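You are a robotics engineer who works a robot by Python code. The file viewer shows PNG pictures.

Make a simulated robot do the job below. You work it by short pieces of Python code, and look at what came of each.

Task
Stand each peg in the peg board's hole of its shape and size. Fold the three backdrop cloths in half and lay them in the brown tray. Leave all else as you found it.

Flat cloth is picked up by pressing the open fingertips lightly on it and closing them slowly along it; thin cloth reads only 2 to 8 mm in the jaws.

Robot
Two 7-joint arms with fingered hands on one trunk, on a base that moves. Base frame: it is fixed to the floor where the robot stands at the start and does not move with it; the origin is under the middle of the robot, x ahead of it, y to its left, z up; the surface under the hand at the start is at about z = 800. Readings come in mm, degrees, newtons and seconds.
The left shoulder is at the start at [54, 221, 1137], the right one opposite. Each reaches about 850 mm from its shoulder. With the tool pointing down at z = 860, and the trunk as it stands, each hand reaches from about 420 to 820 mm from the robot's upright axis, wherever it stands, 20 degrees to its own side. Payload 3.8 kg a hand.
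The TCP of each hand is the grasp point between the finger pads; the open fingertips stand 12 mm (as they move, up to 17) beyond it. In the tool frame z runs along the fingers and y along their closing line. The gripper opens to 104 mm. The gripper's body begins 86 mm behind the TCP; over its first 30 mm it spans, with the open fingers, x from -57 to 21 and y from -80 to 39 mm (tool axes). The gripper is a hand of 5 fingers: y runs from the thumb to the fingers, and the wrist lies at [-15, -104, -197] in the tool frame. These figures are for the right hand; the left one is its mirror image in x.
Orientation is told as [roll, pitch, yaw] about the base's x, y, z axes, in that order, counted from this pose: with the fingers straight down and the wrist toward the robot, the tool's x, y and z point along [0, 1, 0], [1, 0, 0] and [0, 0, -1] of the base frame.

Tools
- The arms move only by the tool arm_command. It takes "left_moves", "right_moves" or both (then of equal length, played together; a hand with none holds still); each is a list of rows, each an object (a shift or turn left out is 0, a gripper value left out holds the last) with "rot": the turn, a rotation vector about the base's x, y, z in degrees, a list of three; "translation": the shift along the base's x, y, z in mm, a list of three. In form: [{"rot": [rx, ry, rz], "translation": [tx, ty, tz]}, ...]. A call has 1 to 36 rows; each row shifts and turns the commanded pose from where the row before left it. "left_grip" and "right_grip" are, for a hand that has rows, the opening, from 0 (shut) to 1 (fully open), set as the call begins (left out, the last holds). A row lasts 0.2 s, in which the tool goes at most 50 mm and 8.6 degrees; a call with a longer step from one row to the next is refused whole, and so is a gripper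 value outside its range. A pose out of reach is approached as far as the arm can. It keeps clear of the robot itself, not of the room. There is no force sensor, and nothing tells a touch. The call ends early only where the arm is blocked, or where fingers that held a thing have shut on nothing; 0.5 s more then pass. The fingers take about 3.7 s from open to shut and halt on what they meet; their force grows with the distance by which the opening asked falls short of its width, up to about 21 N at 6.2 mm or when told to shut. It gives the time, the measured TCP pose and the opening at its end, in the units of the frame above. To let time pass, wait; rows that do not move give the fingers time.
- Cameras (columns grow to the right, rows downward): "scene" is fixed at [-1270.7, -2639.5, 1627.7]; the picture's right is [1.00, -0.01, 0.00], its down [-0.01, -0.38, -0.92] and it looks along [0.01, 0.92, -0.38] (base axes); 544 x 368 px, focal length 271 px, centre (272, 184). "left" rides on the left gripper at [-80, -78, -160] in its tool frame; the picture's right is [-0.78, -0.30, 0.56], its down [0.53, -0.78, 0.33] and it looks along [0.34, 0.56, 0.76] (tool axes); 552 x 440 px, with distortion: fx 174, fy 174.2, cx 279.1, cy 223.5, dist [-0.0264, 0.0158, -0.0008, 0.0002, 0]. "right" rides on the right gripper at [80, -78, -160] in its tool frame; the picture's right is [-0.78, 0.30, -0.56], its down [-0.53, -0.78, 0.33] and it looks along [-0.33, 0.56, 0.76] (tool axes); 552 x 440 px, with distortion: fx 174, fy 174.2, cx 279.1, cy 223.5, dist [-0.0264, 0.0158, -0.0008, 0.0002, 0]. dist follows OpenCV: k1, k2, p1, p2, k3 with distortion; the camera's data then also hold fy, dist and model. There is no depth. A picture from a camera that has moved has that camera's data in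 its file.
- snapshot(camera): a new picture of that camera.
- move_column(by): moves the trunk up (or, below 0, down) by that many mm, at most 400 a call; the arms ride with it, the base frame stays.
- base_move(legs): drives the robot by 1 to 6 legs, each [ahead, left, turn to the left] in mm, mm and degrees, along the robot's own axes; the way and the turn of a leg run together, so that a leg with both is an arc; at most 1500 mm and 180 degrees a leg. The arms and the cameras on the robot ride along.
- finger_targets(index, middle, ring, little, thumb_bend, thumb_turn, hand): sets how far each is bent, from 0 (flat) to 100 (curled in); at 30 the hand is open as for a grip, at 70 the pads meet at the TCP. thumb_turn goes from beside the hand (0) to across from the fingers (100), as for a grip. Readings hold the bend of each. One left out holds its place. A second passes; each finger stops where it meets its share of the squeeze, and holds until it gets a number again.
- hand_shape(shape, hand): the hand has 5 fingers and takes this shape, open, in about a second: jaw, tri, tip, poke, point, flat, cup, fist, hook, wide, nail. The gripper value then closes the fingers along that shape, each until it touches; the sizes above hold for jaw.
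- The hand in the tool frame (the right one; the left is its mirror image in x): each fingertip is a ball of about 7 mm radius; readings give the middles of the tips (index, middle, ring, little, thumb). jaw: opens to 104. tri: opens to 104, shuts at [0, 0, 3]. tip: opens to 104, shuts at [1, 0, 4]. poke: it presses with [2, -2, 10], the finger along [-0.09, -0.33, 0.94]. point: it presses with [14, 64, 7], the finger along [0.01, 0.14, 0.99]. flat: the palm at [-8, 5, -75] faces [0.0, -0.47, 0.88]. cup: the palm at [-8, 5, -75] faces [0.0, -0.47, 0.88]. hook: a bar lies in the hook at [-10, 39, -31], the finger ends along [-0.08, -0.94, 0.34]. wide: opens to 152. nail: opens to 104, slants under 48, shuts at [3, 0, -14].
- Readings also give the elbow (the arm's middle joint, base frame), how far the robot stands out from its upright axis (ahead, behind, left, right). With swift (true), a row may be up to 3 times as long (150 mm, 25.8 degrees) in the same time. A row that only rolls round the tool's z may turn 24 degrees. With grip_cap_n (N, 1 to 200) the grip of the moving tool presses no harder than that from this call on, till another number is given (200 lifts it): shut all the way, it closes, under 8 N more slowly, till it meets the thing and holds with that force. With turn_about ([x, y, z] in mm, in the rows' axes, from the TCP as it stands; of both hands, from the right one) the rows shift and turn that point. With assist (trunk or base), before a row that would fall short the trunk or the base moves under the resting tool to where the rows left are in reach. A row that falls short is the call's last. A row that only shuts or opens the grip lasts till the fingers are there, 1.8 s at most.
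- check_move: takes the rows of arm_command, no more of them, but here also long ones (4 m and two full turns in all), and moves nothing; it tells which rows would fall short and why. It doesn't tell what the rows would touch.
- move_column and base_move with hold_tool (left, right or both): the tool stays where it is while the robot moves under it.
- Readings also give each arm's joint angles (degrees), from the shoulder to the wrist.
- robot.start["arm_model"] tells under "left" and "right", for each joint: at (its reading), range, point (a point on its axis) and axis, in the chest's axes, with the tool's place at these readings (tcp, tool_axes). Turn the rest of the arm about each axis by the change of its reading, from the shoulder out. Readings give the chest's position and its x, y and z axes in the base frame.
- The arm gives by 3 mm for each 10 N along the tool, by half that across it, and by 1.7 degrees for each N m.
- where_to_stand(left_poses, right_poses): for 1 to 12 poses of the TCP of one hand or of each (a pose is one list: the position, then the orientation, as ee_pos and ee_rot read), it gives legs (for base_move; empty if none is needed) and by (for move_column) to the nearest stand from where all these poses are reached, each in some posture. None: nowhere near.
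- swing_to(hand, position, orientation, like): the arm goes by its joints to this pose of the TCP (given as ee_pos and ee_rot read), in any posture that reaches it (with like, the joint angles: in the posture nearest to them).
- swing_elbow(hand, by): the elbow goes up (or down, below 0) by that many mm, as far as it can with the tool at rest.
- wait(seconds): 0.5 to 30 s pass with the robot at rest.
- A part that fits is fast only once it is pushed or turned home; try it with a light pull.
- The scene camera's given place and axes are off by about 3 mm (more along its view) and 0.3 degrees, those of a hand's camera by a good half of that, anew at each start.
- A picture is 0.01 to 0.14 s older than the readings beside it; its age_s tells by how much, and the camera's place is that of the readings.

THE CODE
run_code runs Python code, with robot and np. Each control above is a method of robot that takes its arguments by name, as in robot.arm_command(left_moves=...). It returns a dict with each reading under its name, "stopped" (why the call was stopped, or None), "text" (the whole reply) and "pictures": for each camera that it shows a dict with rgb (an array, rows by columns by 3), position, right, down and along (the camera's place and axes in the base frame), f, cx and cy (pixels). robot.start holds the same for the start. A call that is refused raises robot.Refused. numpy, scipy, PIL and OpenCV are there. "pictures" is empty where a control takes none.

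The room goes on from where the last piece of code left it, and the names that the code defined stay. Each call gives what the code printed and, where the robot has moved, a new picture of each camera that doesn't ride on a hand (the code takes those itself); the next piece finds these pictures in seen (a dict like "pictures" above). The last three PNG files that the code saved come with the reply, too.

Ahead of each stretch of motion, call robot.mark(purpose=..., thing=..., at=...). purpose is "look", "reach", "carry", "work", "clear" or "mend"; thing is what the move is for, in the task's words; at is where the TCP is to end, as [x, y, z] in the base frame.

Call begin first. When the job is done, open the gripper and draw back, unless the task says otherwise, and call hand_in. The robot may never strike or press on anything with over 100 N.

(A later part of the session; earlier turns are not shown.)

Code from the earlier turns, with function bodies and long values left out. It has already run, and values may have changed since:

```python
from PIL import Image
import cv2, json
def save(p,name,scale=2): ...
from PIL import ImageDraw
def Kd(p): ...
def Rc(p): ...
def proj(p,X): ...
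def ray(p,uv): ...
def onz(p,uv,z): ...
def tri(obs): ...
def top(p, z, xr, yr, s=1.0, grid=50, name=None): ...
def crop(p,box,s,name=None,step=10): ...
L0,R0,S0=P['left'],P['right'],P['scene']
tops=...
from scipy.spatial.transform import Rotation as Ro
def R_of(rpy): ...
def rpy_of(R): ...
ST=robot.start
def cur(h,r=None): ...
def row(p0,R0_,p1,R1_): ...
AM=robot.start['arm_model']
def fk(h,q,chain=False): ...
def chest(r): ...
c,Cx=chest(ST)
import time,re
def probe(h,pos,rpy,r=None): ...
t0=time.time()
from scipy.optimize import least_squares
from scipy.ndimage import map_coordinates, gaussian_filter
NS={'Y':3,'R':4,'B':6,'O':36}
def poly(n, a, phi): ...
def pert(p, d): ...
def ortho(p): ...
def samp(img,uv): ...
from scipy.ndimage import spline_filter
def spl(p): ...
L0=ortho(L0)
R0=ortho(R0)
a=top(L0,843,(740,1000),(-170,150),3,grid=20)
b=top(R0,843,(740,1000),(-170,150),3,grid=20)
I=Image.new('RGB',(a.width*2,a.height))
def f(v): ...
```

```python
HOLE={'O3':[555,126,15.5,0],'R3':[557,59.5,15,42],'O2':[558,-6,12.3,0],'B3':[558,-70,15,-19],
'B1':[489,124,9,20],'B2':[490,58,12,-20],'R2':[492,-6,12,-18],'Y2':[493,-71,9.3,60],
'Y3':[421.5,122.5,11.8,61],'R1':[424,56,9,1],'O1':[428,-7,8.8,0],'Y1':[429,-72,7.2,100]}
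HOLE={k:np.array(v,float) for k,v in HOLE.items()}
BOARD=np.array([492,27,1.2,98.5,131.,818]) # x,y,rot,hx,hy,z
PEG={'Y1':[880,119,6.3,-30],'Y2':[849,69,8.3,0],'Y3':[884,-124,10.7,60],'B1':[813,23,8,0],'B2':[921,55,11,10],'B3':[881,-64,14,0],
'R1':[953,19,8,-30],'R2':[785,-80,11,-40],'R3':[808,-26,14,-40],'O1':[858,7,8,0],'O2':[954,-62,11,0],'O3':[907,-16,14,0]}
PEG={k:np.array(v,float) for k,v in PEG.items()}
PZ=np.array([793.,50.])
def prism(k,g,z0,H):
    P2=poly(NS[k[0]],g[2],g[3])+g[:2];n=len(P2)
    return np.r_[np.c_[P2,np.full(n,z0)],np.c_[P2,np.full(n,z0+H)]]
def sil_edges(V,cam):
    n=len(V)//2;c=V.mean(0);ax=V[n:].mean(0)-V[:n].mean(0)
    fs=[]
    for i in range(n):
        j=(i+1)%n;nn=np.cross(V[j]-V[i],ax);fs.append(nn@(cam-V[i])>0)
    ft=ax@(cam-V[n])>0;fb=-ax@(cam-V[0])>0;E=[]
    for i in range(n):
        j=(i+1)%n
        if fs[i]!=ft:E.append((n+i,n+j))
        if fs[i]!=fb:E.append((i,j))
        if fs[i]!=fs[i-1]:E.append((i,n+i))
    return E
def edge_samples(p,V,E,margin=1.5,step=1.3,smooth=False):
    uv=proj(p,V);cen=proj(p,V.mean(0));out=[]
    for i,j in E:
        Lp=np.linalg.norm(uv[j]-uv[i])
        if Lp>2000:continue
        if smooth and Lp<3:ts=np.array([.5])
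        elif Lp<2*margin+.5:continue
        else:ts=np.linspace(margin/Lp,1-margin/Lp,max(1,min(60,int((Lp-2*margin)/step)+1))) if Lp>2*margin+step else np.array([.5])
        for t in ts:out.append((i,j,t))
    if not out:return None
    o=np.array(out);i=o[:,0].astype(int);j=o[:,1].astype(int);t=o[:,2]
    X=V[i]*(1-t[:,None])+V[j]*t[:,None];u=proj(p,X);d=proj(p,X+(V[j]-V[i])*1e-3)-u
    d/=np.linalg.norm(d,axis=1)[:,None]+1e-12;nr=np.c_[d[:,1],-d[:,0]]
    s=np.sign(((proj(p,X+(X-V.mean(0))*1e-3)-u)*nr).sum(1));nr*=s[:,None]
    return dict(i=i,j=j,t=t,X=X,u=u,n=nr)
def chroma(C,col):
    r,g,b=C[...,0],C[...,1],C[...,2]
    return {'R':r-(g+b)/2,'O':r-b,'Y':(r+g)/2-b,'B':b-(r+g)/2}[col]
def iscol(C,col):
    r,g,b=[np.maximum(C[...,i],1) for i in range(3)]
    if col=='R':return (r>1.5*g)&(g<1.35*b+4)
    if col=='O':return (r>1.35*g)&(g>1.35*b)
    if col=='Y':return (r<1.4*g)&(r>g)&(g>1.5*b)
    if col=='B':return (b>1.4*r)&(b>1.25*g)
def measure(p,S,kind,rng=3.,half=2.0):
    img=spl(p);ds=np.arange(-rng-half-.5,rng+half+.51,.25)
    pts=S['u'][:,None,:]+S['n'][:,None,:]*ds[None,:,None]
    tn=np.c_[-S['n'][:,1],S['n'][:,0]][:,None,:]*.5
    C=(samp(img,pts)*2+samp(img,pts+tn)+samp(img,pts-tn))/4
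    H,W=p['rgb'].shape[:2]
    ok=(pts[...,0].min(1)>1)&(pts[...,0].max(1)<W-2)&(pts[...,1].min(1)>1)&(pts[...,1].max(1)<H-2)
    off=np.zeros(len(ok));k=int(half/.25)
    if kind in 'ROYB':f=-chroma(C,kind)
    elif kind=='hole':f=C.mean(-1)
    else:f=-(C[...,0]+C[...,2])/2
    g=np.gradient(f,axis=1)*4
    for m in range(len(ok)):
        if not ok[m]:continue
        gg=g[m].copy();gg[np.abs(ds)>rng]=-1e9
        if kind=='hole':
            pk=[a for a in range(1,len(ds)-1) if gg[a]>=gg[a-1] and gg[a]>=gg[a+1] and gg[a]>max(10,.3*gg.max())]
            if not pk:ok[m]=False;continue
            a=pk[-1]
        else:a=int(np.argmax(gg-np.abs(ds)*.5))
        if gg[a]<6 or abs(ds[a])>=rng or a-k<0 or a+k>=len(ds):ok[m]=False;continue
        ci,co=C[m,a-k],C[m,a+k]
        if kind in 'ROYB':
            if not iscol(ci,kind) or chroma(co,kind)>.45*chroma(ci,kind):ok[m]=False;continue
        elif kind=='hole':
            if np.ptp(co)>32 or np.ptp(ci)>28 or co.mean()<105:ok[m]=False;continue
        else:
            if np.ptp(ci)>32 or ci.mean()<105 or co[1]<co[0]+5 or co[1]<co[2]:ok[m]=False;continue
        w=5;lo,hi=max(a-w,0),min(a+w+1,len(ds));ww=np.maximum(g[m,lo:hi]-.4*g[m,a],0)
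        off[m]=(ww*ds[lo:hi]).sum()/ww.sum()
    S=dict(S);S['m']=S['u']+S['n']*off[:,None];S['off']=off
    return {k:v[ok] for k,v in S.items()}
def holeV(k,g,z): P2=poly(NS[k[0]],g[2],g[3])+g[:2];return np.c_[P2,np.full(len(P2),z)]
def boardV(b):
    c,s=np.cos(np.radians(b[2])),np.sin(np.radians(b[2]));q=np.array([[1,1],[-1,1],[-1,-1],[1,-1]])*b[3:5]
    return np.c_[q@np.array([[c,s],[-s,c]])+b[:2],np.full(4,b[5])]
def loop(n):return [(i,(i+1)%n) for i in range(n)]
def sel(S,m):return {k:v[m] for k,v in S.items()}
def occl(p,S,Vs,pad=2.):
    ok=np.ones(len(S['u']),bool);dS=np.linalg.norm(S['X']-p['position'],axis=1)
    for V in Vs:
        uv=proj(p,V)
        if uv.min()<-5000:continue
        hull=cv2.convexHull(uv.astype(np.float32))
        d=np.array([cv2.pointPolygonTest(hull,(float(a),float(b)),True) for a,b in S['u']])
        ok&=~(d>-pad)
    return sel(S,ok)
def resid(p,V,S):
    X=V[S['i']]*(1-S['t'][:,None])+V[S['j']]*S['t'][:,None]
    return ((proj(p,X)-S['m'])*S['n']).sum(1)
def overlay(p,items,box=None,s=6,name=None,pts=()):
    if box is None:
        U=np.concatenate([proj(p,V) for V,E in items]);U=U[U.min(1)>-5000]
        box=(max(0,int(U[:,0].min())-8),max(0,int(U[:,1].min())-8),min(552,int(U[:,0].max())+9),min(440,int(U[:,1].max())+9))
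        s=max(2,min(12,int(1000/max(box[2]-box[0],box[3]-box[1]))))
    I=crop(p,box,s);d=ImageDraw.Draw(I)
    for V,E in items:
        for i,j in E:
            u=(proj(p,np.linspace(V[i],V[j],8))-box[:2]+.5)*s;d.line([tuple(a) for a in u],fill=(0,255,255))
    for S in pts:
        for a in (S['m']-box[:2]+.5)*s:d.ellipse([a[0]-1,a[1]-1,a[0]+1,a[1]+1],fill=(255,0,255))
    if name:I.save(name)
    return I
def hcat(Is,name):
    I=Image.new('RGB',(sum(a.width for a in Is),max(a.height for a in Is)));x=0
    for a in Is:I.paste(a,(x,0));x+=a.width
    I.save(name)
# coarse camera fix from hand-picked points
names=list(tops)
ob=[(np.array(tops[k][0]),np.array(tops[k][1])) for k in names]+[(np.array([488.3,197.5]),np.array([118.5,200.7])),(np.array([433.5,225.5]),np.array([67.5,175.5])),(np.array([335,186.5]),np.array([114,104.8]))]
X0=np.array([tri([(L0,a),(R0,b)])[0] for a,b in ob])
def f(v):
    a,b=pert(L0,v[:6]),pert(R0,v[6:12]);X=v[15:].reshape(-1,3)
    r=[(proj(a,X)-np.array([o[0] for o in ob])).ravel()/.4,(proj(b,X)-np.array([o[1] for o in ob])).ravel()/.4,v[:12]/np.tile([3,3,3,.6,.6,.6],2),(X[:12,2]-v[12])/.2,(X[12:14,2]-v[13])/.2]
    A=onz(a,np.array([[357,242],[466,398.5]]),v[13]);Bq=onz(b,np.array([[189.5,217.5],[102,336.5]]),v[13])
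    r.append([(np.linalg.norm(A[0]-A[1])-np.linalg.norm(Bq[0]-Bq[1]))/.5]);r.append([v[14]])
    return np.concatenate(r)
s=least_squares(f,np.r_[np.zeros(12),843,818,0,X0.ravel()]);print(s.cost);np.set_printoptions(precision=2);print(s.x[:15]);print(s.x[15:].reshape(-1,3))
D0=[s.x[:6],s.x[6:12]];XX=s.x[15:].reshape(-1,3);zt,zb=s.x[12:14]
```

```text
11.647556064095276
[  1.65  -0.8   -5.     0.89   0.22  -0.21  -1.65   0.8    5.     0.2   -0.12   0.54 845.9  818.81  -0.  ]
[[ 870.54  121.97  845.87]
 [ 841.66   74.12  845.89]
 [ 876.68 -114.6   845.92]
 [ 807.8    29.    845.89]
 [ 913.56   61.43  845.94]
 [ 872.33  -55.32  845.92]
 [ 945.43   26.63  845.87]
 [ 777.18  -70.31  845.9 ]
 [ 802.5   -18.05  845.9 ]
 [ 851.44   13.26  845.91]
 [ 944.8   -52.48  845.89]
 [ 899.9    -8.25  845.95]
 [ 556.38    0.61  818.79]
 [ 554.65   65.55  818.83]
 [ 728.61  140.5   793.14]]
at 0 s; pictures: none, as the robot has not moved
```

```python
for k,X in zip(names,XX):PEG[k][:2]=X[:2]
PZ=np.array([796.,50.])
for k in HOLE:HOLE[k][:2]+=[-1.3,6.2]
BOARD=np.array([490.7,33.2,1.2,98,131.,818.8])
La,Ra_=pert(L0,D0[0]),pert(R0,D0[1])
def peg_items(p,keys=None):
    out=[]
    for k in (keys or PEG):
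        V=prism(k,PEG[k],*PZ);out.append((V,sil_edges(V,p['position'])))
    return out
def board_items():return [(holeV(k,HOLE[k],BOARD[5]),loop(NS[k[0]])) for k in HOLE]+[(boardV(BOARD),loop(4))]
def meas_peg(p,k,rng=3.,others=None,extra=()):
    V=prism(k,PEG[k],*PZ)
    if np.any(proj(p,V)<-5000):return None
    S=edge_samples(p,V,sil_edges(V,p['position']),smooth=k[0]=='O')
    if S is None:return None
    dk=np.linalg.norm(PEG[k][:2]-p['position'][:2])
    S=occl(p,S,[prism(o,PEG[o],*PZ) for o in (PEG if others is None else others) if o!=k and (o[0]==k[0] or {o[0],k[0]}<=set('ROY') or np.linalg.norm(PEG[o][:2]-p['position'][:2])<dk)]+list(extra))
    if len(S['u'])<3:return None
    S=measure(p,S,k[0],rng);return S if len(S['u'])>=3 else None
def meas_hole(p,k,rng=2.5,extra=()):
    V=holeV(k,HOLE[k],BOARD[5])
    if np.any(proj(p,V)<-5000):return None
    S=edge_samples(p,V,loop(len(V)),smooth=k[0]=='O',margin=2)
    if S is None:return None
    S=occl(p,S,extra,3)
    if len(S['u'])<3:return None
    S=measure(p,S,'hole',rng);return S if len(S['u'])>=3 else None
def meas_board(p,rng=3,extra=()):
    V=boardV(BOARD);out=[]
    # sample in 3D so that corners out of view do no harm
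    i=np.repeat(np.arange(4),50);j=(i+1)%4;t=np.tile(np.linspace(.03,.97,50),4)
    X=V[i]*(1-t[:,None])+V[j]*t[:,None];u=proj(p,X);d=proj(p,X+(V[j]-V[i])*1e-3)-u
    d/=np.linalg.norm(d,axis=1)[:,None]+1e-12;nr=np.c_[d[:,1],-d[:,0]]
    nr*=np.sign(((proj(p,X+(X-V.mean(0))*1e-3)-u)*nr).sum(1))[:,None]
    no=np.cross(V[j]-V[i],[0,0,1.]);hid=((p['position']-X)*no).sum(1)<0
    S=sel(dict(i=i,j=j,t=t,X=X,u=u,n=nr),hid&(u[:,0]>4)&(u[:,0]<548)&(u[:,1]>4)&(u[:,1]<436))
    if len(S['u'])<3:return None
    S=occl(p,S,extra,3)
    if len(S['u'])<3:return None
    S=measure(p,S,'board',rng);return S if len(S['u'])>=3 else None
def fit_peg(k,views,free=(0,1,2,3),rngs=(3,2,1.5),others=None,extras=None):
    free=[f for f in free if not(k[0]=='O' and f==3)]
    for rng in rngs:
        Ss=[(p,meas_peg(p,k,rng,others,extras[n] if extras else ())) for n,p in enumerate(views)];Ss=[(p,S) for p,S in Ss if S is not None]
        if not Ss:return None
        def f(v):
            g=PEG[k].copy();g[free]=v;V=prism(k,g,*PZ);return np.concatenate([resid(p,V,S) for p,S in Ss])
        s=least_squares(f,PEG[k][free],loss='soft_l1',f_scale=.3);PEG[k][free]=s.x
    return np.sqrt(np.mean(s.fun**2)),len(s.fun),s.cost/len(s.fun)
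for k in PEG:
    best=None;g0=PEG[k].copy()
    for ph in ([0] if k[0]=='O' else np.arange(0,360/NS[k[0]],15)):
        PEG[k]=g0.copy();PEG[k][3]=ph;r=fit_peg(k,[La,Ra_])
        if r and (best is None or r[2]/r[1]<best[0][2]/best[0][1]):best=(r,PEG[k].copy())
    PEG[k]=best[1];print(k,PEG[k],np.array(best[0]))
hcat([overlay(La,peg_items(La)),overlay(Ra_,peg_items(Ra_))],'a.png')
hcat([overlay(La,board_items()),overlay(Ra_,board_items())],'b.png')
```

```text
Y1 [876.4  123.33   5.71  58.79] [ 0.48 72.    0.06]
Y2 [844.5   74.87   7.93 108.86] [ 0.37 84.    0.04]
Y3 [ 881.07 -116.21   10.27   59.56] [  0.48 107.     0.06]
B1 [809.83  29.22   7.08  34.61] [ 0.24 57.    0.02]
B2 [915.14  62.56  10.37  -1.03] [ 0.36 54.    0.04]
B3 [875.96 -56.01  13.09  46.58] [ 0.46 73.    0.06]
R1 [949.65  27.2    7.52  47.33] [ 0.41 53.    0.05]
R2 [779.53 -71.02  10.39  30.31] [  0.5  100.     0.06]
R3 [805.51 -18.42  13.48  43.98] [ 0.38 96.    0.05]
O1 [854.2   13.4    6.89   0.  ] [ 0.11 34.    0.01]
O2 [947.46 -53.29  10.04   0.  ] [ 0.37 86.    0.04]
O3 [903.5   -8.21  12.64   0.  ] [ 0.34 83.    0.04]
at 0 s; pictures: a.png, b.png
```

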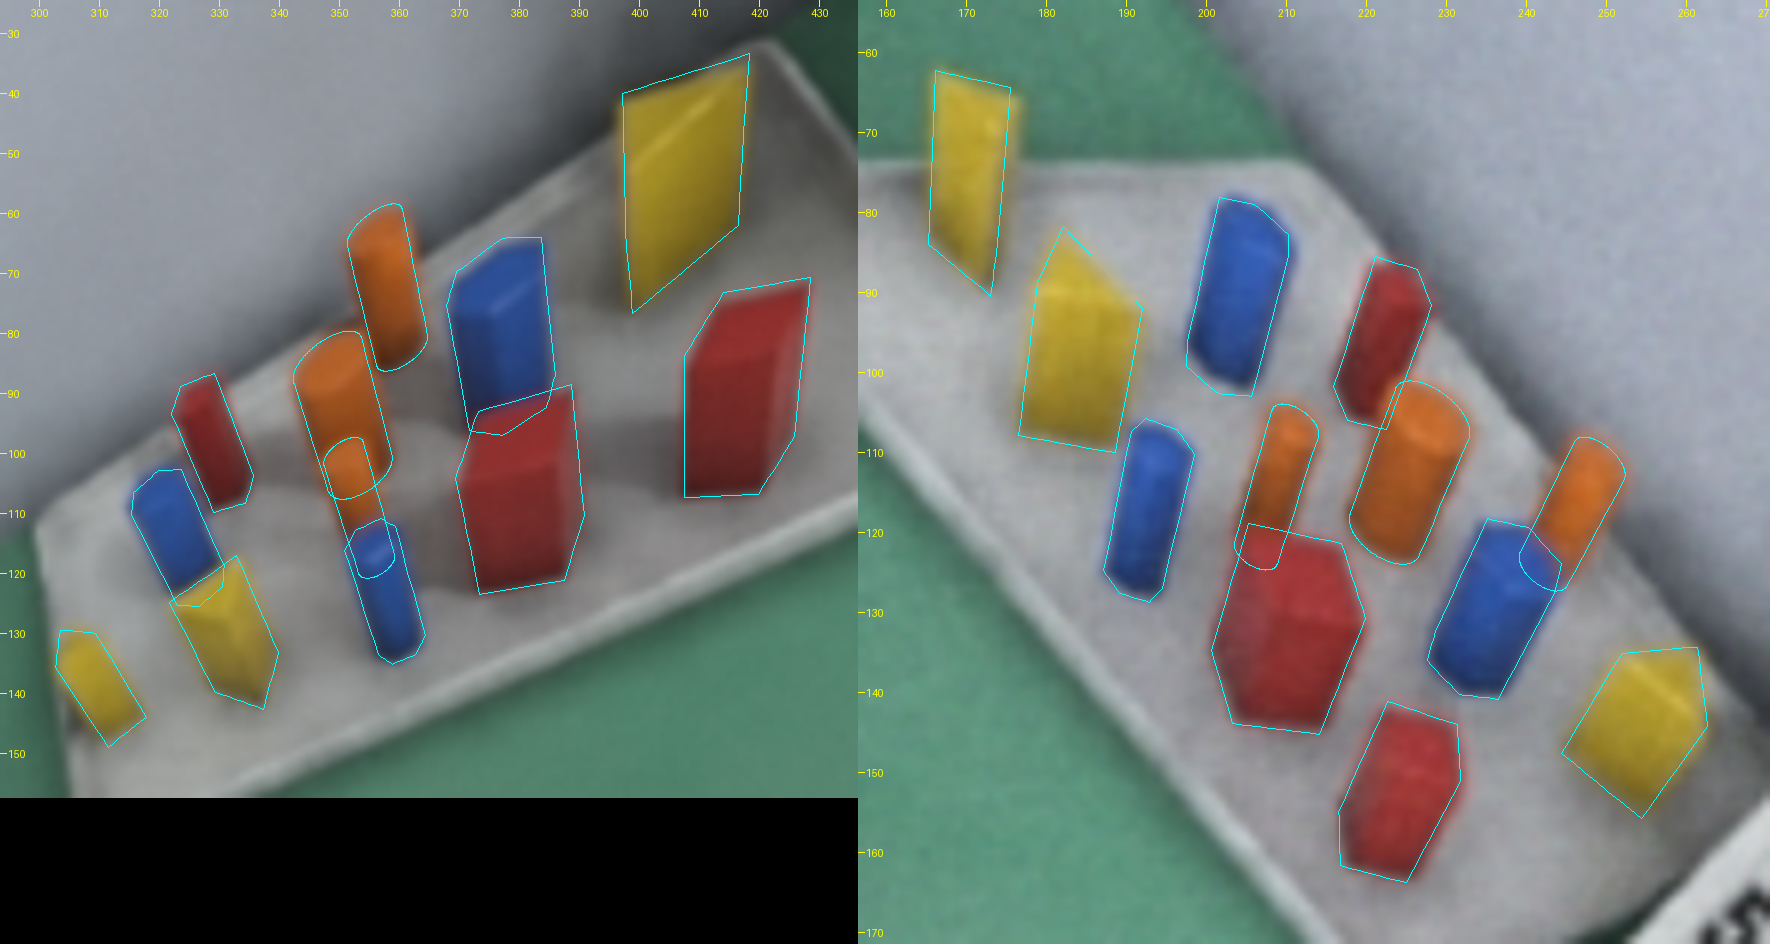

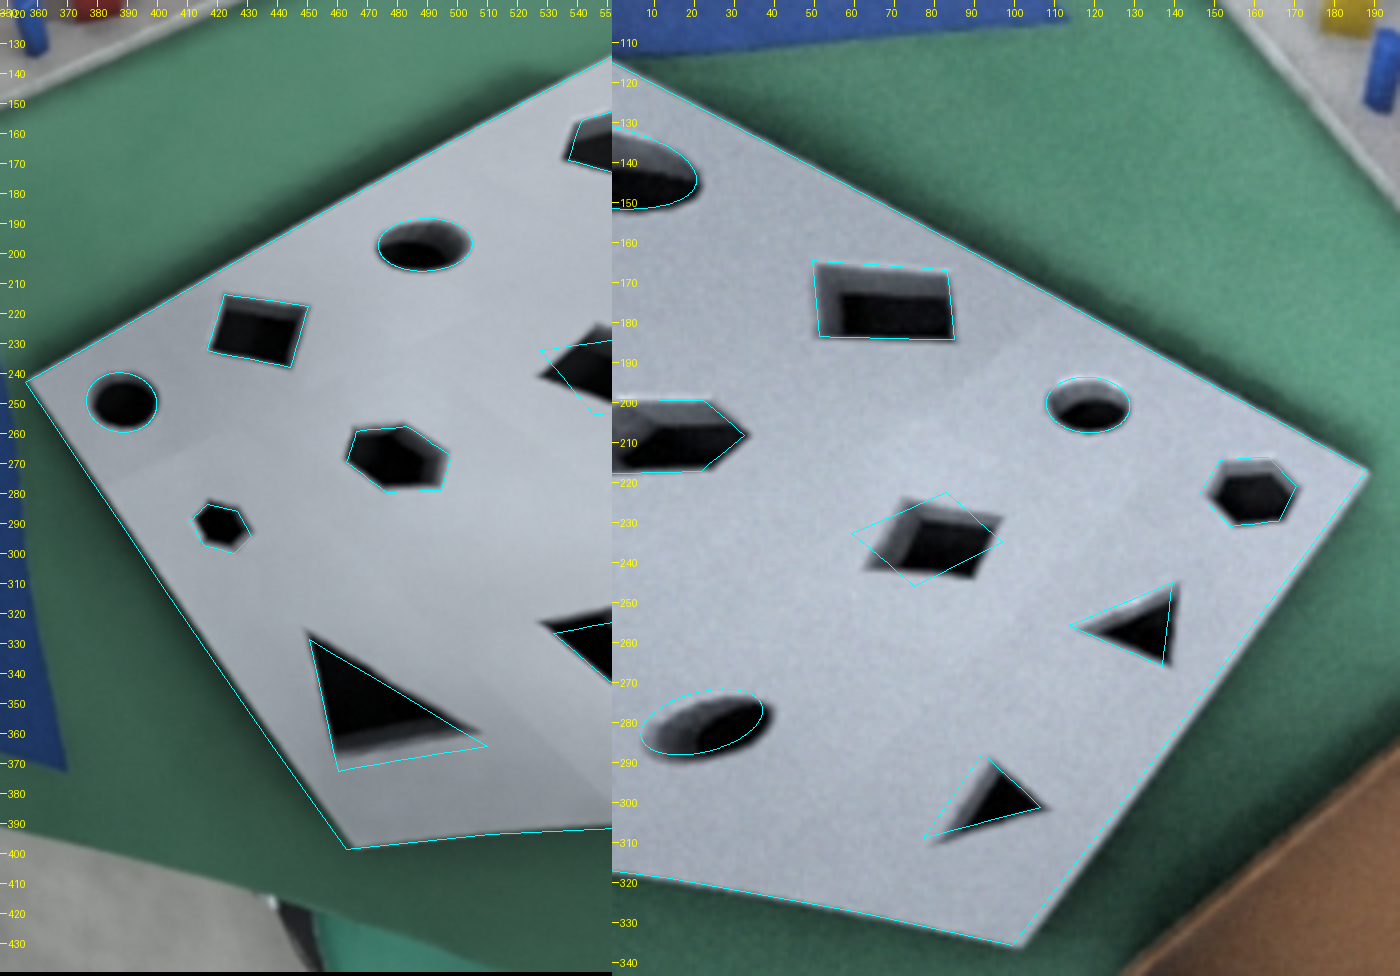

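```python
HOLE['R2'][3]=20;HOLE['Y3'][:2]+=[1.5,0]
def bundle(views,Ds,pegsets,rngs=(3.5,2.5,1.5),prior=(3,.6),extras=None,holes=True,verbose=True,holesets=None):
    global BOARD,PZ
    Ds=[np.array(d,float) for d in Ds];hk=list(HOLE);pk=list(PEG);nv=len(views)
    for rng in rngs:
        M=[]
        for n,p0 in enumerate(views):
            spl(p0);p=pert(p0,Ds[n]);ex=extras[n] if extras else ()
            for k in pegsets[n]:
                S=meas_peg(p,k,rng,pegsets[n],ex)
                if S is not None:M.append((n,'p',k,S))
            for k in (holesets[n] if holesets else hk):
                S=meas_hole(p,k,rng,ex)
                if S is not None:M.append((n,'h',k,S))
            S=meas_board(p,rng,ex)
            if S is not None:M.append((n,'b',None,S))
        x0=np.r_[np.concatenate(Ds),np.concatenate([HOLE[k] for k in hk]),np.concatenate([PEG[k] for k in pk]),BOARD,PZ]
        o1=6*nv;o2=o1+4*len(hk);o3=o2+4*len(pk)
        def one(v,m):
            n,t,k,S=m;p=pert(views[n],v[6*n:6*n+6]);b=v[o3:o3+6]
            if t=='p':i=o2+4*pk.index(k);V=prism(k,v[i:i+4],*v[o3+6:o3+8])
            elif t=='h':i=o1+4*hk.index(k);V=holeV(k,v[i:i+4],b[5])
            else:V=boardV(b)
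            return resid(p,V,S)/.5
        def idx(m):
            n,t,k,S=m;I=list(range(6*n,6*n+6))
            if t=='p':i=o2+4*pk.index(k);I+=list(range(i,i+(3 if k[0]=='O' else 4)))+[o3+6,o3+7]
            elif t=='h':i=o1+4*hk.index(k);I+=list(range(i,i+(3 if k[0]=='O' else 4)))+[o3+5]
            else:I+=list(range(o3,o3+6))
            return I
        v=x0.copy();pw=np.r_[np.tile([1/prior[0]]*3+[1/prior[1]]*3,nv),np.full(len(v)-o1,.05)];pm=x0.copy();pm[:o1]=0
        for it in range(5):
            A=np.diag(pw**2);g=pw**2*(v-pm);rs=[]
            for m in M:
                r=one(v,m);I=idx(m);J=np.zeros((len(r),len(I)))
                for c,i in enumerate(I):
                    w=v.copy();w[i]+=1e-3;J[:,c]=(one(w,m)-r)/1e-3
                wt=1/(1+(r/(.7 if rng<2 else 2))**2)
                A[np.ix_(I,I)]+=J.T@(J*wt[:,None]);g[I]+=J.T@(wt*r);rs.append(r*.5)
            v-=np.linalg.solve(A,g)
        Ds=[v[6*n:6*n+6].copy() for n in range(nv)]
        for i,k in enumerate(hk):HOLE[k]=v[o1+4*i:o1+4*i+4].copy()
        for i,k in enumerate(pk):PEG[k]=v[o2+4*i:o2+4*i+4].copy()
        BOARD=v[o3:o3+6].copy();PZ=v[o3+6:o3+8].copy()
    if verbose:
        for t in 'phb':
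            r=np.concatenate([a for a,m in zip(rs,M) if m[1]==t] or [[0]]);print(t,len(r),'rms',np.sqrt(np.mean(r**2)).round(3),'med',np.median(np.abs(r)).round(3))
        for d in Ds:print('D',d)
        print('BOARD',BOARD,'PZ',PZ)
        for k in pk:print(k,'peg',PEG[k],'hole',HOLE[k],'gap',round(HOLE[k][2]-PEG[k][2],2))
    return Ds,M
D0,M=bundle([L0,R0],D0,[list(PEG)]*2,rngs=(4,3,2,1.5))
La,Ra_=pert(L0,D0[0]),pert(R0,D0[1])
hcat([overlay(La,peg_items(La)),overlay(Ra_,peg_items(Ra_))],'a.png')
hcat([overlay(La,board_items()),overlay(Ra_,board_items())],'b.png')
```

```text
p 899 rms 0.228 med 0.116
h 797 rms 0.306 med 0.159
b 165 rms 0.07 med 0.047
D [ 1.94 -0.36 -4.93 -0.11  0.57 -0.27]
D [-1.57  0.31  4.91  0.09 -0.03  0.6 ]
BOARD [488.82  66.08   1.37  97.19  91.13 822.79] PZ [803.72  45.86]
Y1 peg [867.18 118.17   5.54  54.42] hole [427.39 -70.74   6.63 101.99] gap 1.09
Y2 peg [836.18  70.5    8.   111.63] hole [491.37 -69.29   8.81  60.87] gap 0.81
Y3 peg [ 873.54 -117.64   10.22   58.89] hole [421.98 122.81  11.34  61.07] gap 1.12
B1 peg [803.15  25.79   7.1   39.25] hole [486.83 123.81   8.49  20.58] gap 1.39
B2 peg [906.3   58.62  10.12  -0.15] hole [488.22  59.54  11.75 -19.88] gap 1.63
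B3 peg [868.63 -58.15  13.1   47.84] hole [555.89 -67.1   14.49 -17.53] gap 1.39
R1 peg [940.02  23.73   7.41  50.24] hole [425.03  58.72   8.15   1.84] gap 0.74
R2 peg [773.74 -73.09  10.61  33.27] hole [489.84  -4.49  11.79  21.18] gap 1.18
R3 peg [798.95 -21.17  13.75  45.98] hole [552.81  61.01  14.5   41.64] gap 0.76
O1 peg [847.52  10.51   6.88   0.  ] hole [424.9   -5.93   9.03   0.  ] gap 2.16
O2 peg [938.8  -55.33  10.3    0.  ] hole [554.24  -3.12  11.63   0.  ] gap 1.34
O3 peg [895.   -11.01  12.99   0.  ] hole [551.69 125.62  14.5    0.  ] gap 1.52
at 0 s; pictures: a.png, b.png
```

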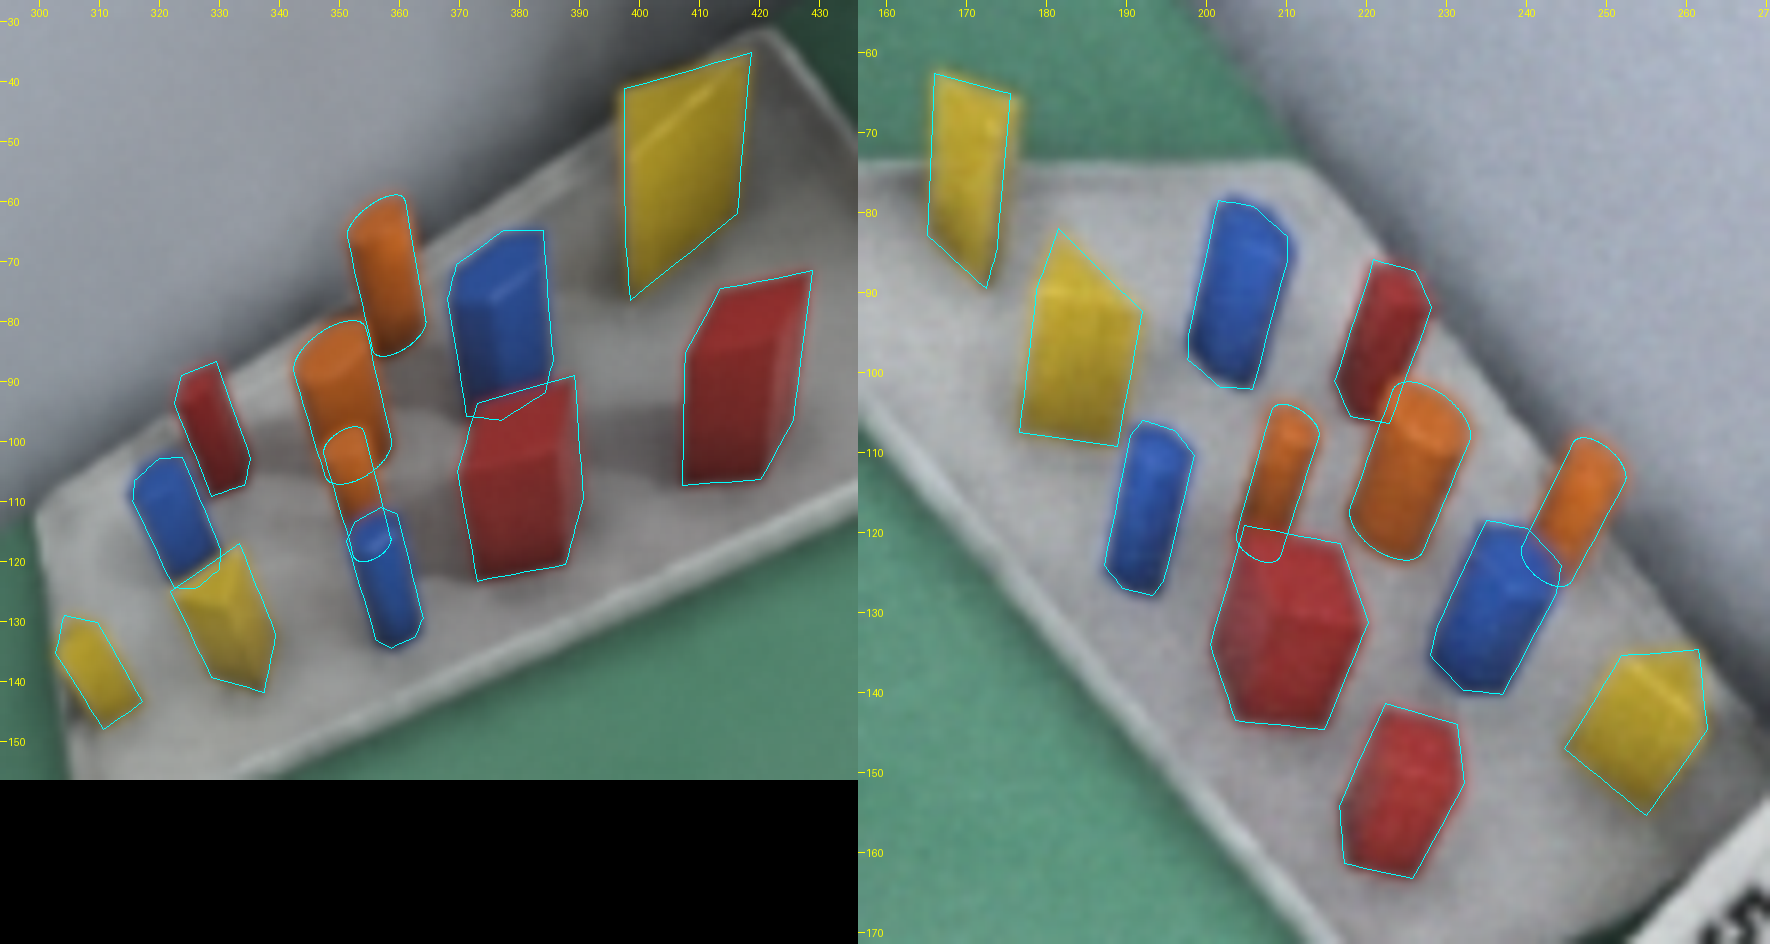

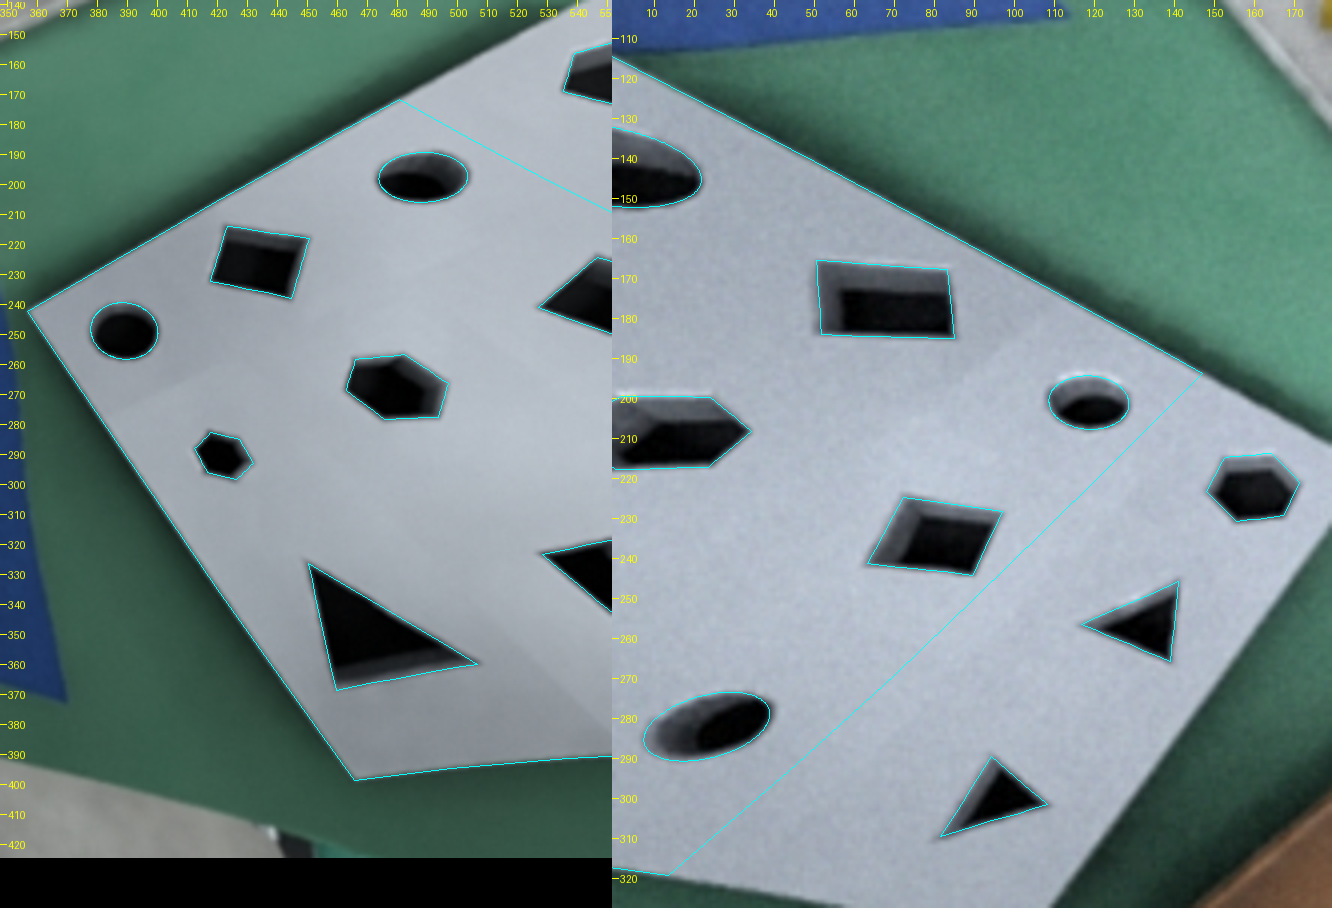

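```python
c_,s_=np.cos(np.radians(1.37)),np.sin(np.radians(1.37))
BOARD[:2]=np.mean([HOLE[k][:2] for k in HOLE],0);BOARD[4]=129.5
TA=np.radians(-18.7);Nn=np.array([np.cos(TA),np.sin(TA)]);Vv=np.array([-np.sin(TA),np.cos(TA)])
def uv(p):return np.array([np.dot(p[:2],Nn),np.dot(p[:2],Vv)])
def xy(u,v):return u*Nn+v*Vv
print('edge',[uv(onz(La,np.array(a),799)) for a in [[185,355],[290,379],[440,415],[550,438]]])
print('wall',[uv(onz(La,np.array(a),799)) for a in [[200,176],[300,110],[460,2]]],[uv(onz(Ra_,np.array(a),799)) for a in [[160,2],[210,70],[273,147]]])
def rodr(a,t):
    K=np.array([[0,-a[2],a[1]],[a[2],0,-a[0]],[-a[1],a[0],0]]);return np.eye(3)+np.sin(t)*K+(1-np.cos(t))*K@K
AX={h:np.array(AM[h]['axis'])/np.linalg.norm(AM[h]['axis'],axis=1)[:,None] for h in AM};PT={h:np.array(AM[h]['point']) for h in AM}
def fk(h,q,chain=False):
    m=AM[h];R=np.eye(3);t=np.zeros(3);pts=[];axs=[]
    for i in range(7):
        a=AX[h][i];p=PT[h][i];pts.append(R@p+t);axs.append(R@a)
        Rr=rodr(a,np.radians(q[i]-m['at'][i]));t=R@(p-Rr@p)+t;R=R@Rr
    p=R@np.array(m['tcp'])+t;R=R@np.array(m['tool_axes']).T
    return (p,R,np.array(pts),np.array(axs)) if chain else (p,R)
def ik(h,p,R,q0,ch,it=60,null=.15):
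    c,Cx=ch;p=Cx.T@(np.array(p)-c);R=Cx.T@R;q=np.array(q0,float);lim=np.array(AM[h]['range']);mid=lim.mean(1);hw=(lim[:,1]-lim[:,0])/2
    for i in range(it):
        pp,RR,pts,ax=fk(h,q,True)
        e=np.r_[p-pp,200*Ro.from_matrix(R@RR.T).as_rotvec()]
        J=np.r_[np.cross(ax,pp-pts).T,200*ax.T]
        Ji=J.T@np.linalg.inv(J@J.T+100*np.eye(6));n=np.linalg.norm(e)
        dq=Ji@(e*min(1,80/max(n,1e-6)))
        if i<it-10:
            z=(q-mid)/hw;N=np.linalg.svd(J)[2][-1];dq-=N*(N@(z**5))*null*2
        q=np.clip(q+np.degrees(dq),lim[:,0]+1,lim[:,1]-1)
    pp,RR,pts,ax=fk(h,q,True)
    return q,np.linalg.norm(np.r_[p-pp,200*Ro.from_matrix(R@RR.T).as_rotvec()]),c+Cx@pts[3],np.min(np.minimum(q-lim[:,0],lim[:,1]-q))
def chest_at(x,y,psi,loc=(12,0,1142.8),pitch=8.75):
    Rz=Ro.from_euler('z',psi,degrees=True).as_matrix()
    return np.array([x,y,0])+Rz@np.array(loc),Rz@Ro.from_euler('y',pitch,degrees=True).as_matrix()
def wristd(h,p,R,ch):
    w=np.array(p)+R@np.array([15 if h=='left' else -15,-104,-197]);return np.linalg.norm(w-(ch[0]+ch[1]@PT[h][1]))
def yawset(p,ch,lo=255,hi=605):
    return [y for y in range(-150,61,10) if all(lo<wristd('left',[p[0],p[1],z],R_of((0,0,y)),ch)<hi for z in (840,900))]
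def rng_(l):
    out=[];
    for y in l:
        if out and y-out[-1][1]==10:out[-1][1]=y
        else:out.append([y,y])
    return out
for th,v0 in [(45,330),(45,400),(60,330),(60,400),(60,470),(75,450),(75,520)]:
    t=np.radians(th);u0=293-45-max(140*np.cos(t)+115*np.sin(t),115*np.sin(t))
    x,y=xy(u0,v0);ch=chest_at(x,y,-18.7-th)
    print('th',th,'v',v0,'u',round(u0),'xy',round(x),round(y),'shoulder uv',uv(ch[0]+ch[1]@PT['left'][1]))
    print('  pegs',{k:rng_(yawset(PEG[k],ch)) for k in ['O2','R1','Y3','O3','B3']})
    print('  holes',{k:rng_(yawset(HOLE[k],ch)) for k in ['Y3','B1','O3','R1','B2']})
```

```text
edge [array([294.81, 820.94]), array([292.49, 495.81]), array([292.48, 297.7 ]), array([301.4 , 226.55])]
wall [array([950.07, 926.24]), array([956.05, 415.02]), array([953.26,  58.06])] [array([961.6 , 649.66]), array([952.33, 440.11]), array([959.82, 148.57])]
th 45 v 330 u 68 xy 170 291 shoulder uv [260.28 450.09]
  pegs {'O2': [[-60, 0]], 'R1': [[-80, 40]], 'Y3': [[-70, 0]], 'O3': [[-100, 40]], 'B3': [[-100, 30]]}
  holes {'Y3': [[20, 60]], 'B1': [[-150, -150], [30, 60]], 'O3': [[-150, -120], [30, 60]], 'R1': [[-150, -140], [-10, 60]], 'B2': [[-150, -120], [0, 60]]}
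th 45 v 400 u 68 xy 192 357 shoulder uv [260.28 520.09]
  pegs {'O2': [[-30, -30]], 'R1': [[-80, 20]], 'Y3': [[-50, -30]], 'O3': [[-90, 20]], 'B3': [[-90, 10]]}
  holes {'Y3': [[-150, -150], [-10, 60]], 'B1': [[-150, -130], [-10, 60]], 'O3': [[-150, -110], [-10, 60]], 'R1': [[-150, -100], [-60, 60]], 'B2': [[-150, 60]]}
th 60 v 330 u 78 xy 180 287 shoulder uv [295.52 396.15]
  pegs {'O2': [[-90, 40]], 'R1': [[-100, 60]], 'Y3': [[-100, 40]], 'O3': [[-120, 60]], 'B3': [[-120, 60]]}
  holes {'Y3': [], 'B1': [], 'O3': [[-150, -140]], 'R1': [[20, 60]], 'B2': [[-150, -150], [30, 60]]}
th 60 v 400 u 78 xy 203 354 shoulder uv [295.52 466.15]
  pegs {'O2': [[-80, 20]], 'R1': [[-100, 50]], 'Y3': [[-90, 20]], 'O3': [[-110, 60]], 'B3': [[-110, 50]]}
  holes {'Y3': [[10, 60]], 'B1': [[30, 60]], 'O3': [[-150, -140], [30, 60]], 'R1': [[-150, -150], [-20, 60]], 'B2': [[-150, -130], [-10, 60]]}
th 60 v 470 u 78 xy 225 420 shoulder uv [295.52 536.15]
  pegs {'O2': [[-70, 0]], 'R1': [[-100, 30]], 'Y3': [[-70, -10]], 'O3': [[-110, 40]], 'B3': [[-100, 20]]}
  holes {'Y3': [[-150, -150], [-20, 60]], 'B1': [[-150, -140], [-10, 60]], 'O3': [[-150, -120], [-10, 60]], 'R1': [[-150, -100], [-70, 60]], 'B2': [[-150, -90], [-60, 60]]}
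th 75 v 450 u 101 xy 240 394 shoulder uv [327.52 457.7 ]
  pegs {'O2': [[-100, 40]], 'R1': [[-120, 60]], 'Y3': [[-110, 30]], 'O3': [[-130, 60]], 'B3': [[-130, 60]]}
  holes {'Y3': [[20, 60]], 'B1': [[30, 60]], 'O3': [[-150, -150], [40, 60]], 'R1': [[-20, 60]], 'B2': [[-150, -150], [0, 60]]}
th 75 v 520 u 101 xy 262 460 shoulder uv [327.52 527.7 ]
  pegs {'O2': [[-90, 20]], 'R1': [[-110, 50]], 'Y3': [[-100, 10]], 'O3': [[-120, 50]], 'B3': [[-120, 40]]}
  holes {'Y3': [[-20, 60]], 'B1': [[-150, -150], [-10, 60]], 'O3': [[-150, -140], [0, 60]], 'R1': [[-150, -120], [-60, 60]], 'B2': [[-150, -120], [-40, 60]]}
at 0 s; pictures: none, as the robot has not moved
```

```python
def vline(obs):
    A=[];b=[]
    for p,u in obs:
        v=ray(p,np.array(u,float));n=np.array([-v[1],v[0]]);n/=np.linalg.norm(n);A.append(n);b.append(n@p['position'][:2])
    X=np.linalg.lstsq(np.array(A),np.array(b),rcond=None)[0];return X,uv(X),np.array(A)@X-b
print('seam',vline([(Ra_,(386,151.5)),(Ra_,(467,97.5)),(S0,(514.5,146)),(S0,(529,104))]))
print('corner',vline([(La,(5,59)),(La,(195,173)),(S0,(481.5,101)),(S0,(470,135)),(S0,(505,10))]))
I=crop(S0,(440,0,544,200),6);a=np.array(I).astype(float);a=np.clip((a-110)*3.5,0,255).astype(np.uint8);Image.fromarray(a).save('a.png')
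```

```text
seam (array([ 872.85, -360.62]), array([942.39, -61.73]), array([ 1.63, -1.63,  0.36, -0.35]))
corner (array([1146.95,  543.71]), array([912.08, 882.74]), array([-0.78,  0.63, 12.11, -6.11, -5.86]))
at 0 s; pictures: a.png
```

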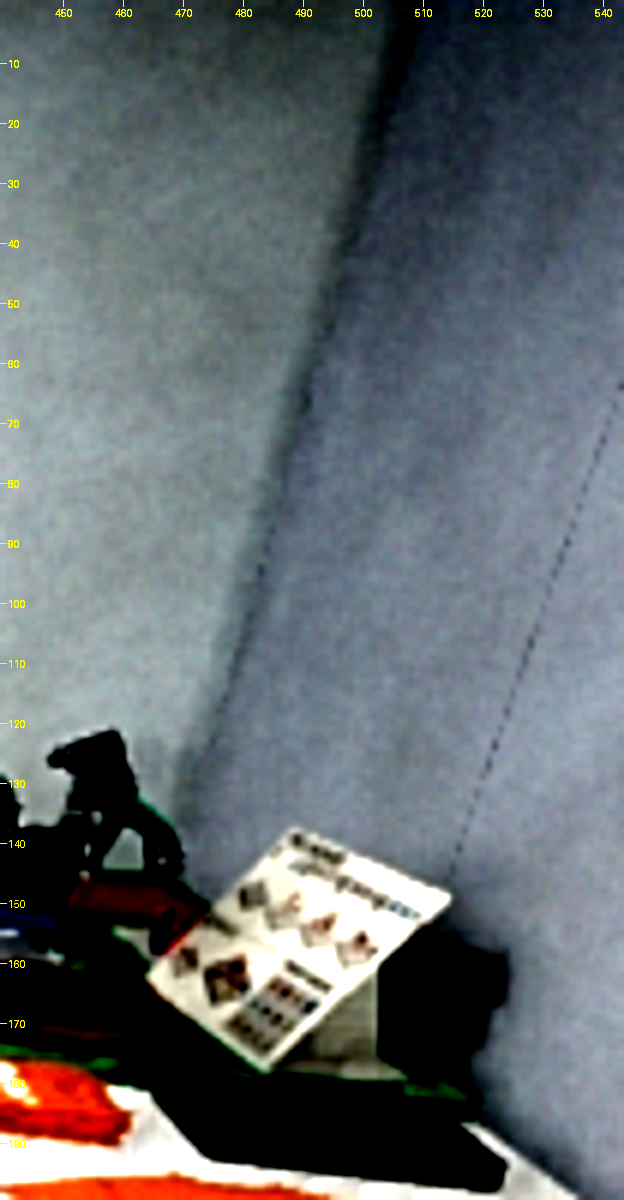

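```python
print([uv(onz(S0,np.array(a,float),0)) for a in [(300,184),(340,188.5),(400,197)]],uv(onz(S0,np.array([322,218.]),0)))
qL=np.array(ST['left_joint angles'])
for th,v0 in [(60,480),(72,520)]:
    t=np.radians(th);u0=293-45-max(140*np.cos(t)+115*np.sin(t),115*np.sin(t))
    x,y=xy(u0,v0);ch=chest_at(x,y,-18.7-th);print('th',th,x,y)
    for nm,D,ks in [('peg',PEG,['O2','Y3','R2','Y1']),('hole',HOLE,['Y3','B1','O3','R1','R2','Y1'])]:
        for k in ks:
            s=''
            for yaw in [-90,-60,-30,0,30,60]:
                q,e,el,mg=ik('left',[*D[k][:2],860],R_of((0,0,yaw)),qL,ch)
                s+=f' | {yaw}: '+(f'm{mg:.0f} ez{el[2]:.0f} j6 {q[5]:.0f}' if e<1 else 'X')
            print(nm,k,s)
```

```text
[array([-1152.95,   993.84]), array([-536.4 , 1004.29]), array([297.24, 954.38])] [-665.6    14.87]
th 60 228.1622261457336 429.5226053763506
peg O2  | -90: X | -60: m46 ez1019 j6 -64 | -30: m44 ez1007 j6 -71 | 0: m36 ez1030 j6 -79 | 30: X | 60: X
peg Y3  | -90: m20 ez1072 j6 -65 | -60: m47 ez1015 j6 -65 | -30: m42 ez1011 j6 -73 | 0: m24 ez1061 j6 -78 | 30: X | 60: X
peg R2  | -90: m47 ez996 j6 -68 | -60: m42 ez983 j6 -73 | -30: m26 ez966 j6 -89 | 0: m18 ez941 j6 -97 | 30: m16 ez1005 j6 -99 | 60: X
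peg Y1  | -90: m44 ez998 j6 -71 | -60: m41 ez977 j6 -70 | -30: m36 ez995 j6 -79 | 0: m21 ez1029 j6 -94 | 30: m19 ez933 j6 -92 | 60: m16 ez1013 j6 -91
hole Y3  | -90: X | -60: X | -30: m5 ez864 j6 -107 | 0: X | 30: X | 60: X
hole B1  | -90: X | -60: X | -30: X | 0: m1 ez868 j6 -114 | 30: X | 60: X
hole O3  | -90: X | -60: X | -30: X | 0: m3 ez858 j6 -112 | 30: X | 60: X
hole R1  | -90: m4 ez983 j6 -84 | -60: m7 ez844 j6 -105 | -30: m6 ez859 j6 -109 | 0: X | 30: X | 60: X
hole R2  | -90: m18 ez985 j6 -77 | -60: m17 ez968 j6 -98 | -30: m7 ez863 j6 -108 | 0: m1 ez889 j6 -114 | 30: X | 60: X
hole Y1  | -90: m32 ez976 j6 -80 | -60: m14 ez944 j6 -101 | -30: m5 ez890 j6 -110 | 0: X | 30: X | 60: X
th 72 257.0505254562558 461.97372704097535
peg O2  | -90: m39 ez1040 j6 -69 | -60: m50 ez1010 j6 -65 | -30: m41 ez1000 j6 -74 | 0: m28 ez999 j6 -87 | 30: X | 60: X
peg Y3  | -90: m44 ez1028 j6 -67 | -60: m48 ez1002 j6 -67 | -30: m37 ez994 j6 -78 | 0: m28 ez1011 j6 -87 | 30: X | 60: X
peg R2  | -90: m50 ez1005 j6 -65 | -60: m43 ez1000 j6 -72 | -30: m25 ez985 j6 -90 | 0: m19 ez928 j6 -96 | 30: m20 ez1003 j6 -94 | 60: m10 ez1073 j6 -105
peg Y1  | -90: m38 ez964 j6 -77 | -60: m35 ez943 j6 -77 | -30: m30 ez952 j6 -85 | 0: m15 ez991 j6 -100 | 30: m20 ez939 j6 -88 | 60: m21 ez1021 j6 -87
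hole Y3  | -90: X | -60: X | -30: m4 ez864 j6 -109 | 0: X | 30: X | 60: X
hole B1  | -90: X | -60: X | -30: X | 0: X | 30: X | 60: X
hole O3  | -90: X | -60: X | -30: X | 0: m1 ez859 j6 -114 | 30: X | 60: X
hole R1  | -90: m2 ez997 j6 -86 | -60: m6 ez846 j6 -104 | -30: m4 ez860 j6 -111 | 0: X | 30: X | 60: X
hole R2  | -90: m14 ez1003 j6 -77 | -60: m15 ez980 j6 -100 | -30: m7 ez862 j6 -108 | 0: m1 ez890 j6 -114 | 30: X | 60: X
hole Y1  | -90: m29 ez978 j6 -82 | -60: m10 ez908 j6 -105 | -30: m6 ez888 j6 -109 | 0: X | 30: X | 60: X
at 0 s; pictures: none, as the robot has not moved
```

```python
def chest_model(x,y,psi,dz):
    pit=max(0,8.75-.115*dz);return chest_at(x,y,psi,(12+250*np.sin(np.radians(pit-8.75)),0,1142.8+dz),pit)
def feas(P2,ch,yaws,zs,q0=qL,mm=7):
    out=[]
    for yaw in yaws:
        ok=True
        for z in zs:
            R=R_of((0,0,yaw));p=[P2[0],P2[1],z]
            if not 240<wristd('left',p,R,ch)<610:ok=False;break
            q,e,el,mg=ik('left',p,R,q0,ch,it=35)
            if e>1 or mg<mm:ok=False;break
        if ok:out.append(yaw)
    return (out[0],out[-1],len(out)) if out else None
t0=time.time()
for th,v0,dz in [(72,520,80),(72,520,130),(80,540,80),(80,500,130),(60,420,130)]:
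    t=np.radians(th);u0=293-45-max(140*np.cos(t)+115*np.sin(t),115*np.sin(t))
    x,y=xy(u0,v0);ch=chest_model(x,y,-18.7-th,dz);print('th',th,v0,dz,round(x),round(y))
    Y=range(-135,46,15)
    print('  peg',{k:feas(PEG[k],ch,Y,[838]) for k in ['O2','Y3','R1','O3','B3','R2']})
    print('  hole',{k:feas(HOLE[k],ch,Y,[885]) for k in ['Y3','B1','O3','R1','R2','Y1']})
print(time.time()-t0)
```

```text
th 72 520 80 257 462
  peg {'O2': (-45, -30, 2), 'Y3': None, 'R1': (-90, 15, 8), 'O3': (-90, 15, 8), 'B3': (-90, 0, 7), 'R2': (-120, 15, 10)}
  hole {'Y3': (-135, -30, 3), 'B1': (-135, -15, 4), 'O3': (-135, -15, 5), 'R1': (-135, -30, 8), 'R2': (-135, -15, 9), 'Y1': (-135, -30, 8)}
th 72 520 130 257 462
  peg {'O2': None, 'Y3': None, 'R1': (-75, 0, 6), 'O3': (-90, 0, 7), 'B3': (-75, -15, 5), 'R2': (-105, 0, 8)}
  hole {'Y3': (-135, -15, 9), 'B1': (-135, -15, 9), 'O3': (-135, 0, 10), 'R1': (-135, -15, 9), 'R2': (-135, 0, 10), 'Y1': (-135, -15, 9)}
th 80 540 80 278 476
  peg {'O2': (-75, 0, 6), 'Y3': (-75, -15, 5), 'R1': (-105, 30, 10), 'O3': (-105, 30, 10), 'B3': (-105, 15, 9), 'R2': (-135, 30, 12)}
  hole {'Y3': (-45, -30, 2), 'B1': (-135, -30, 2), 'O3': (-135, -15, 3), 'R1': (-135, -30, 8), 'R2': (-135, -15, 9), 'Y1': (-135, -30, 8)}
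th 80 500 130 265 438
  peg {'O2': (-75, 0, 6), 'Y3': (-75, -15, 5), 'R1': (-90, 30, 9), 'O3': (-105, 30, 10), 'B3': (-105, 15, 9), 'R2': (-135, 30, 12)}
  hole {'Y3': (-45, -15, 3), 'B1': (-135, -15, 3), 'O3': (-135, 0, 4), 'R1': (-135, -15, 9), 'R2': (-135, 0, 10), 'Y1': (-135, -15, 9)}
th 60 420 130 209 373
  peg {'O2': None, 'Y3': None, 'R1': (-60, 0, 5), 'O3': (-75, 15, 7), 'B3': (-75, 0, 6), 'R2': (-105, 15, 9)}
  hole {'Y3': (-135, 0, 4), 'B1': (-135, 0, 5), 'O3': (-135, 15, 8), 'R1': (-135, -15, 9), 'R2': (-135, 0, 10), 'Y1': (-135, -15, 9)}
4.615036725997925
at 0 s; pictures: none, as the robot has not moved
```

```python
robot.mark(purpose='reach',thing='pegs',at=[774,-73,930])
ST=robot.move_column(by=110);print(ST['text'])
P1={c:ortho(robot.snapshot(camera=c)['pictures'][c]) for c in ['left','right','scene']}
L1,R1=P1['left'],P1['right']
crop(P1['scene'],(340,60,460,250),6,'a.png');save(L1,'b.png')
```

```text
time: 1.9
left_ee_pos: [561.4, 228.1, 1080.1]
left_ee_rot: [-0.1, -0.3, 0.2]
left_gripper_width: 103.7
left_shape: jaw
left_bend: [30.0, 30.0, 30.0, 30.0, 30.0, 97.0]
left_fingertips: [[-5.9, 57.8, 3.0], [10.7, 59.0, 4.3], [27.4, 60.2, 0.0], [43.5, 56.8, -19.2], [-0.1, -58.9, 2.8]]
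left_joint angles: [42.9, 24.0, -14.1, 102.9, 24.3, -99.0, 18.3]
left_elbow: [218.9, 333.9, 1067.2]
right_ee_pos: [527.7, -209.2, 1101.2]
right_ee_rot: [0.0, 0.1, -0.5]
right_gripper_width: 103.7
right_shape: jaw
right_bend: [30.0, 30.0, 30.0, 30.0, 30.0, 97.0]
right_fingertips: [[6.4, 58.6, 2.5], [-11.7, 59.0, 3.6], [-28.0, 58.6, -0.2], [-42.5, 56.8, -18.2], [0.4, -58.7, 1.8]]
right_joint angles: [71.8, 55.6, -57.9, 110.7, -124.3, 83.4, -131.4]
right_elbow: [203.1, -448.0, 1203.1]
trunk travel left (down, up): [-326.0, 130.0]
robot x, y, heading: [2.1, 0.7, -0.0]
stands out: [640.0, 320.0, 400.0, 520.0]
chest position: [-16.4, 0.1, 1255.4]
chest axes: [[0.9989, 0.0, -0.0462], [0.0, 1.0, 0.0], [0.0462, 0.0, 0.9989]]
at 2 s; pictures: scene, a.png, b.png
```

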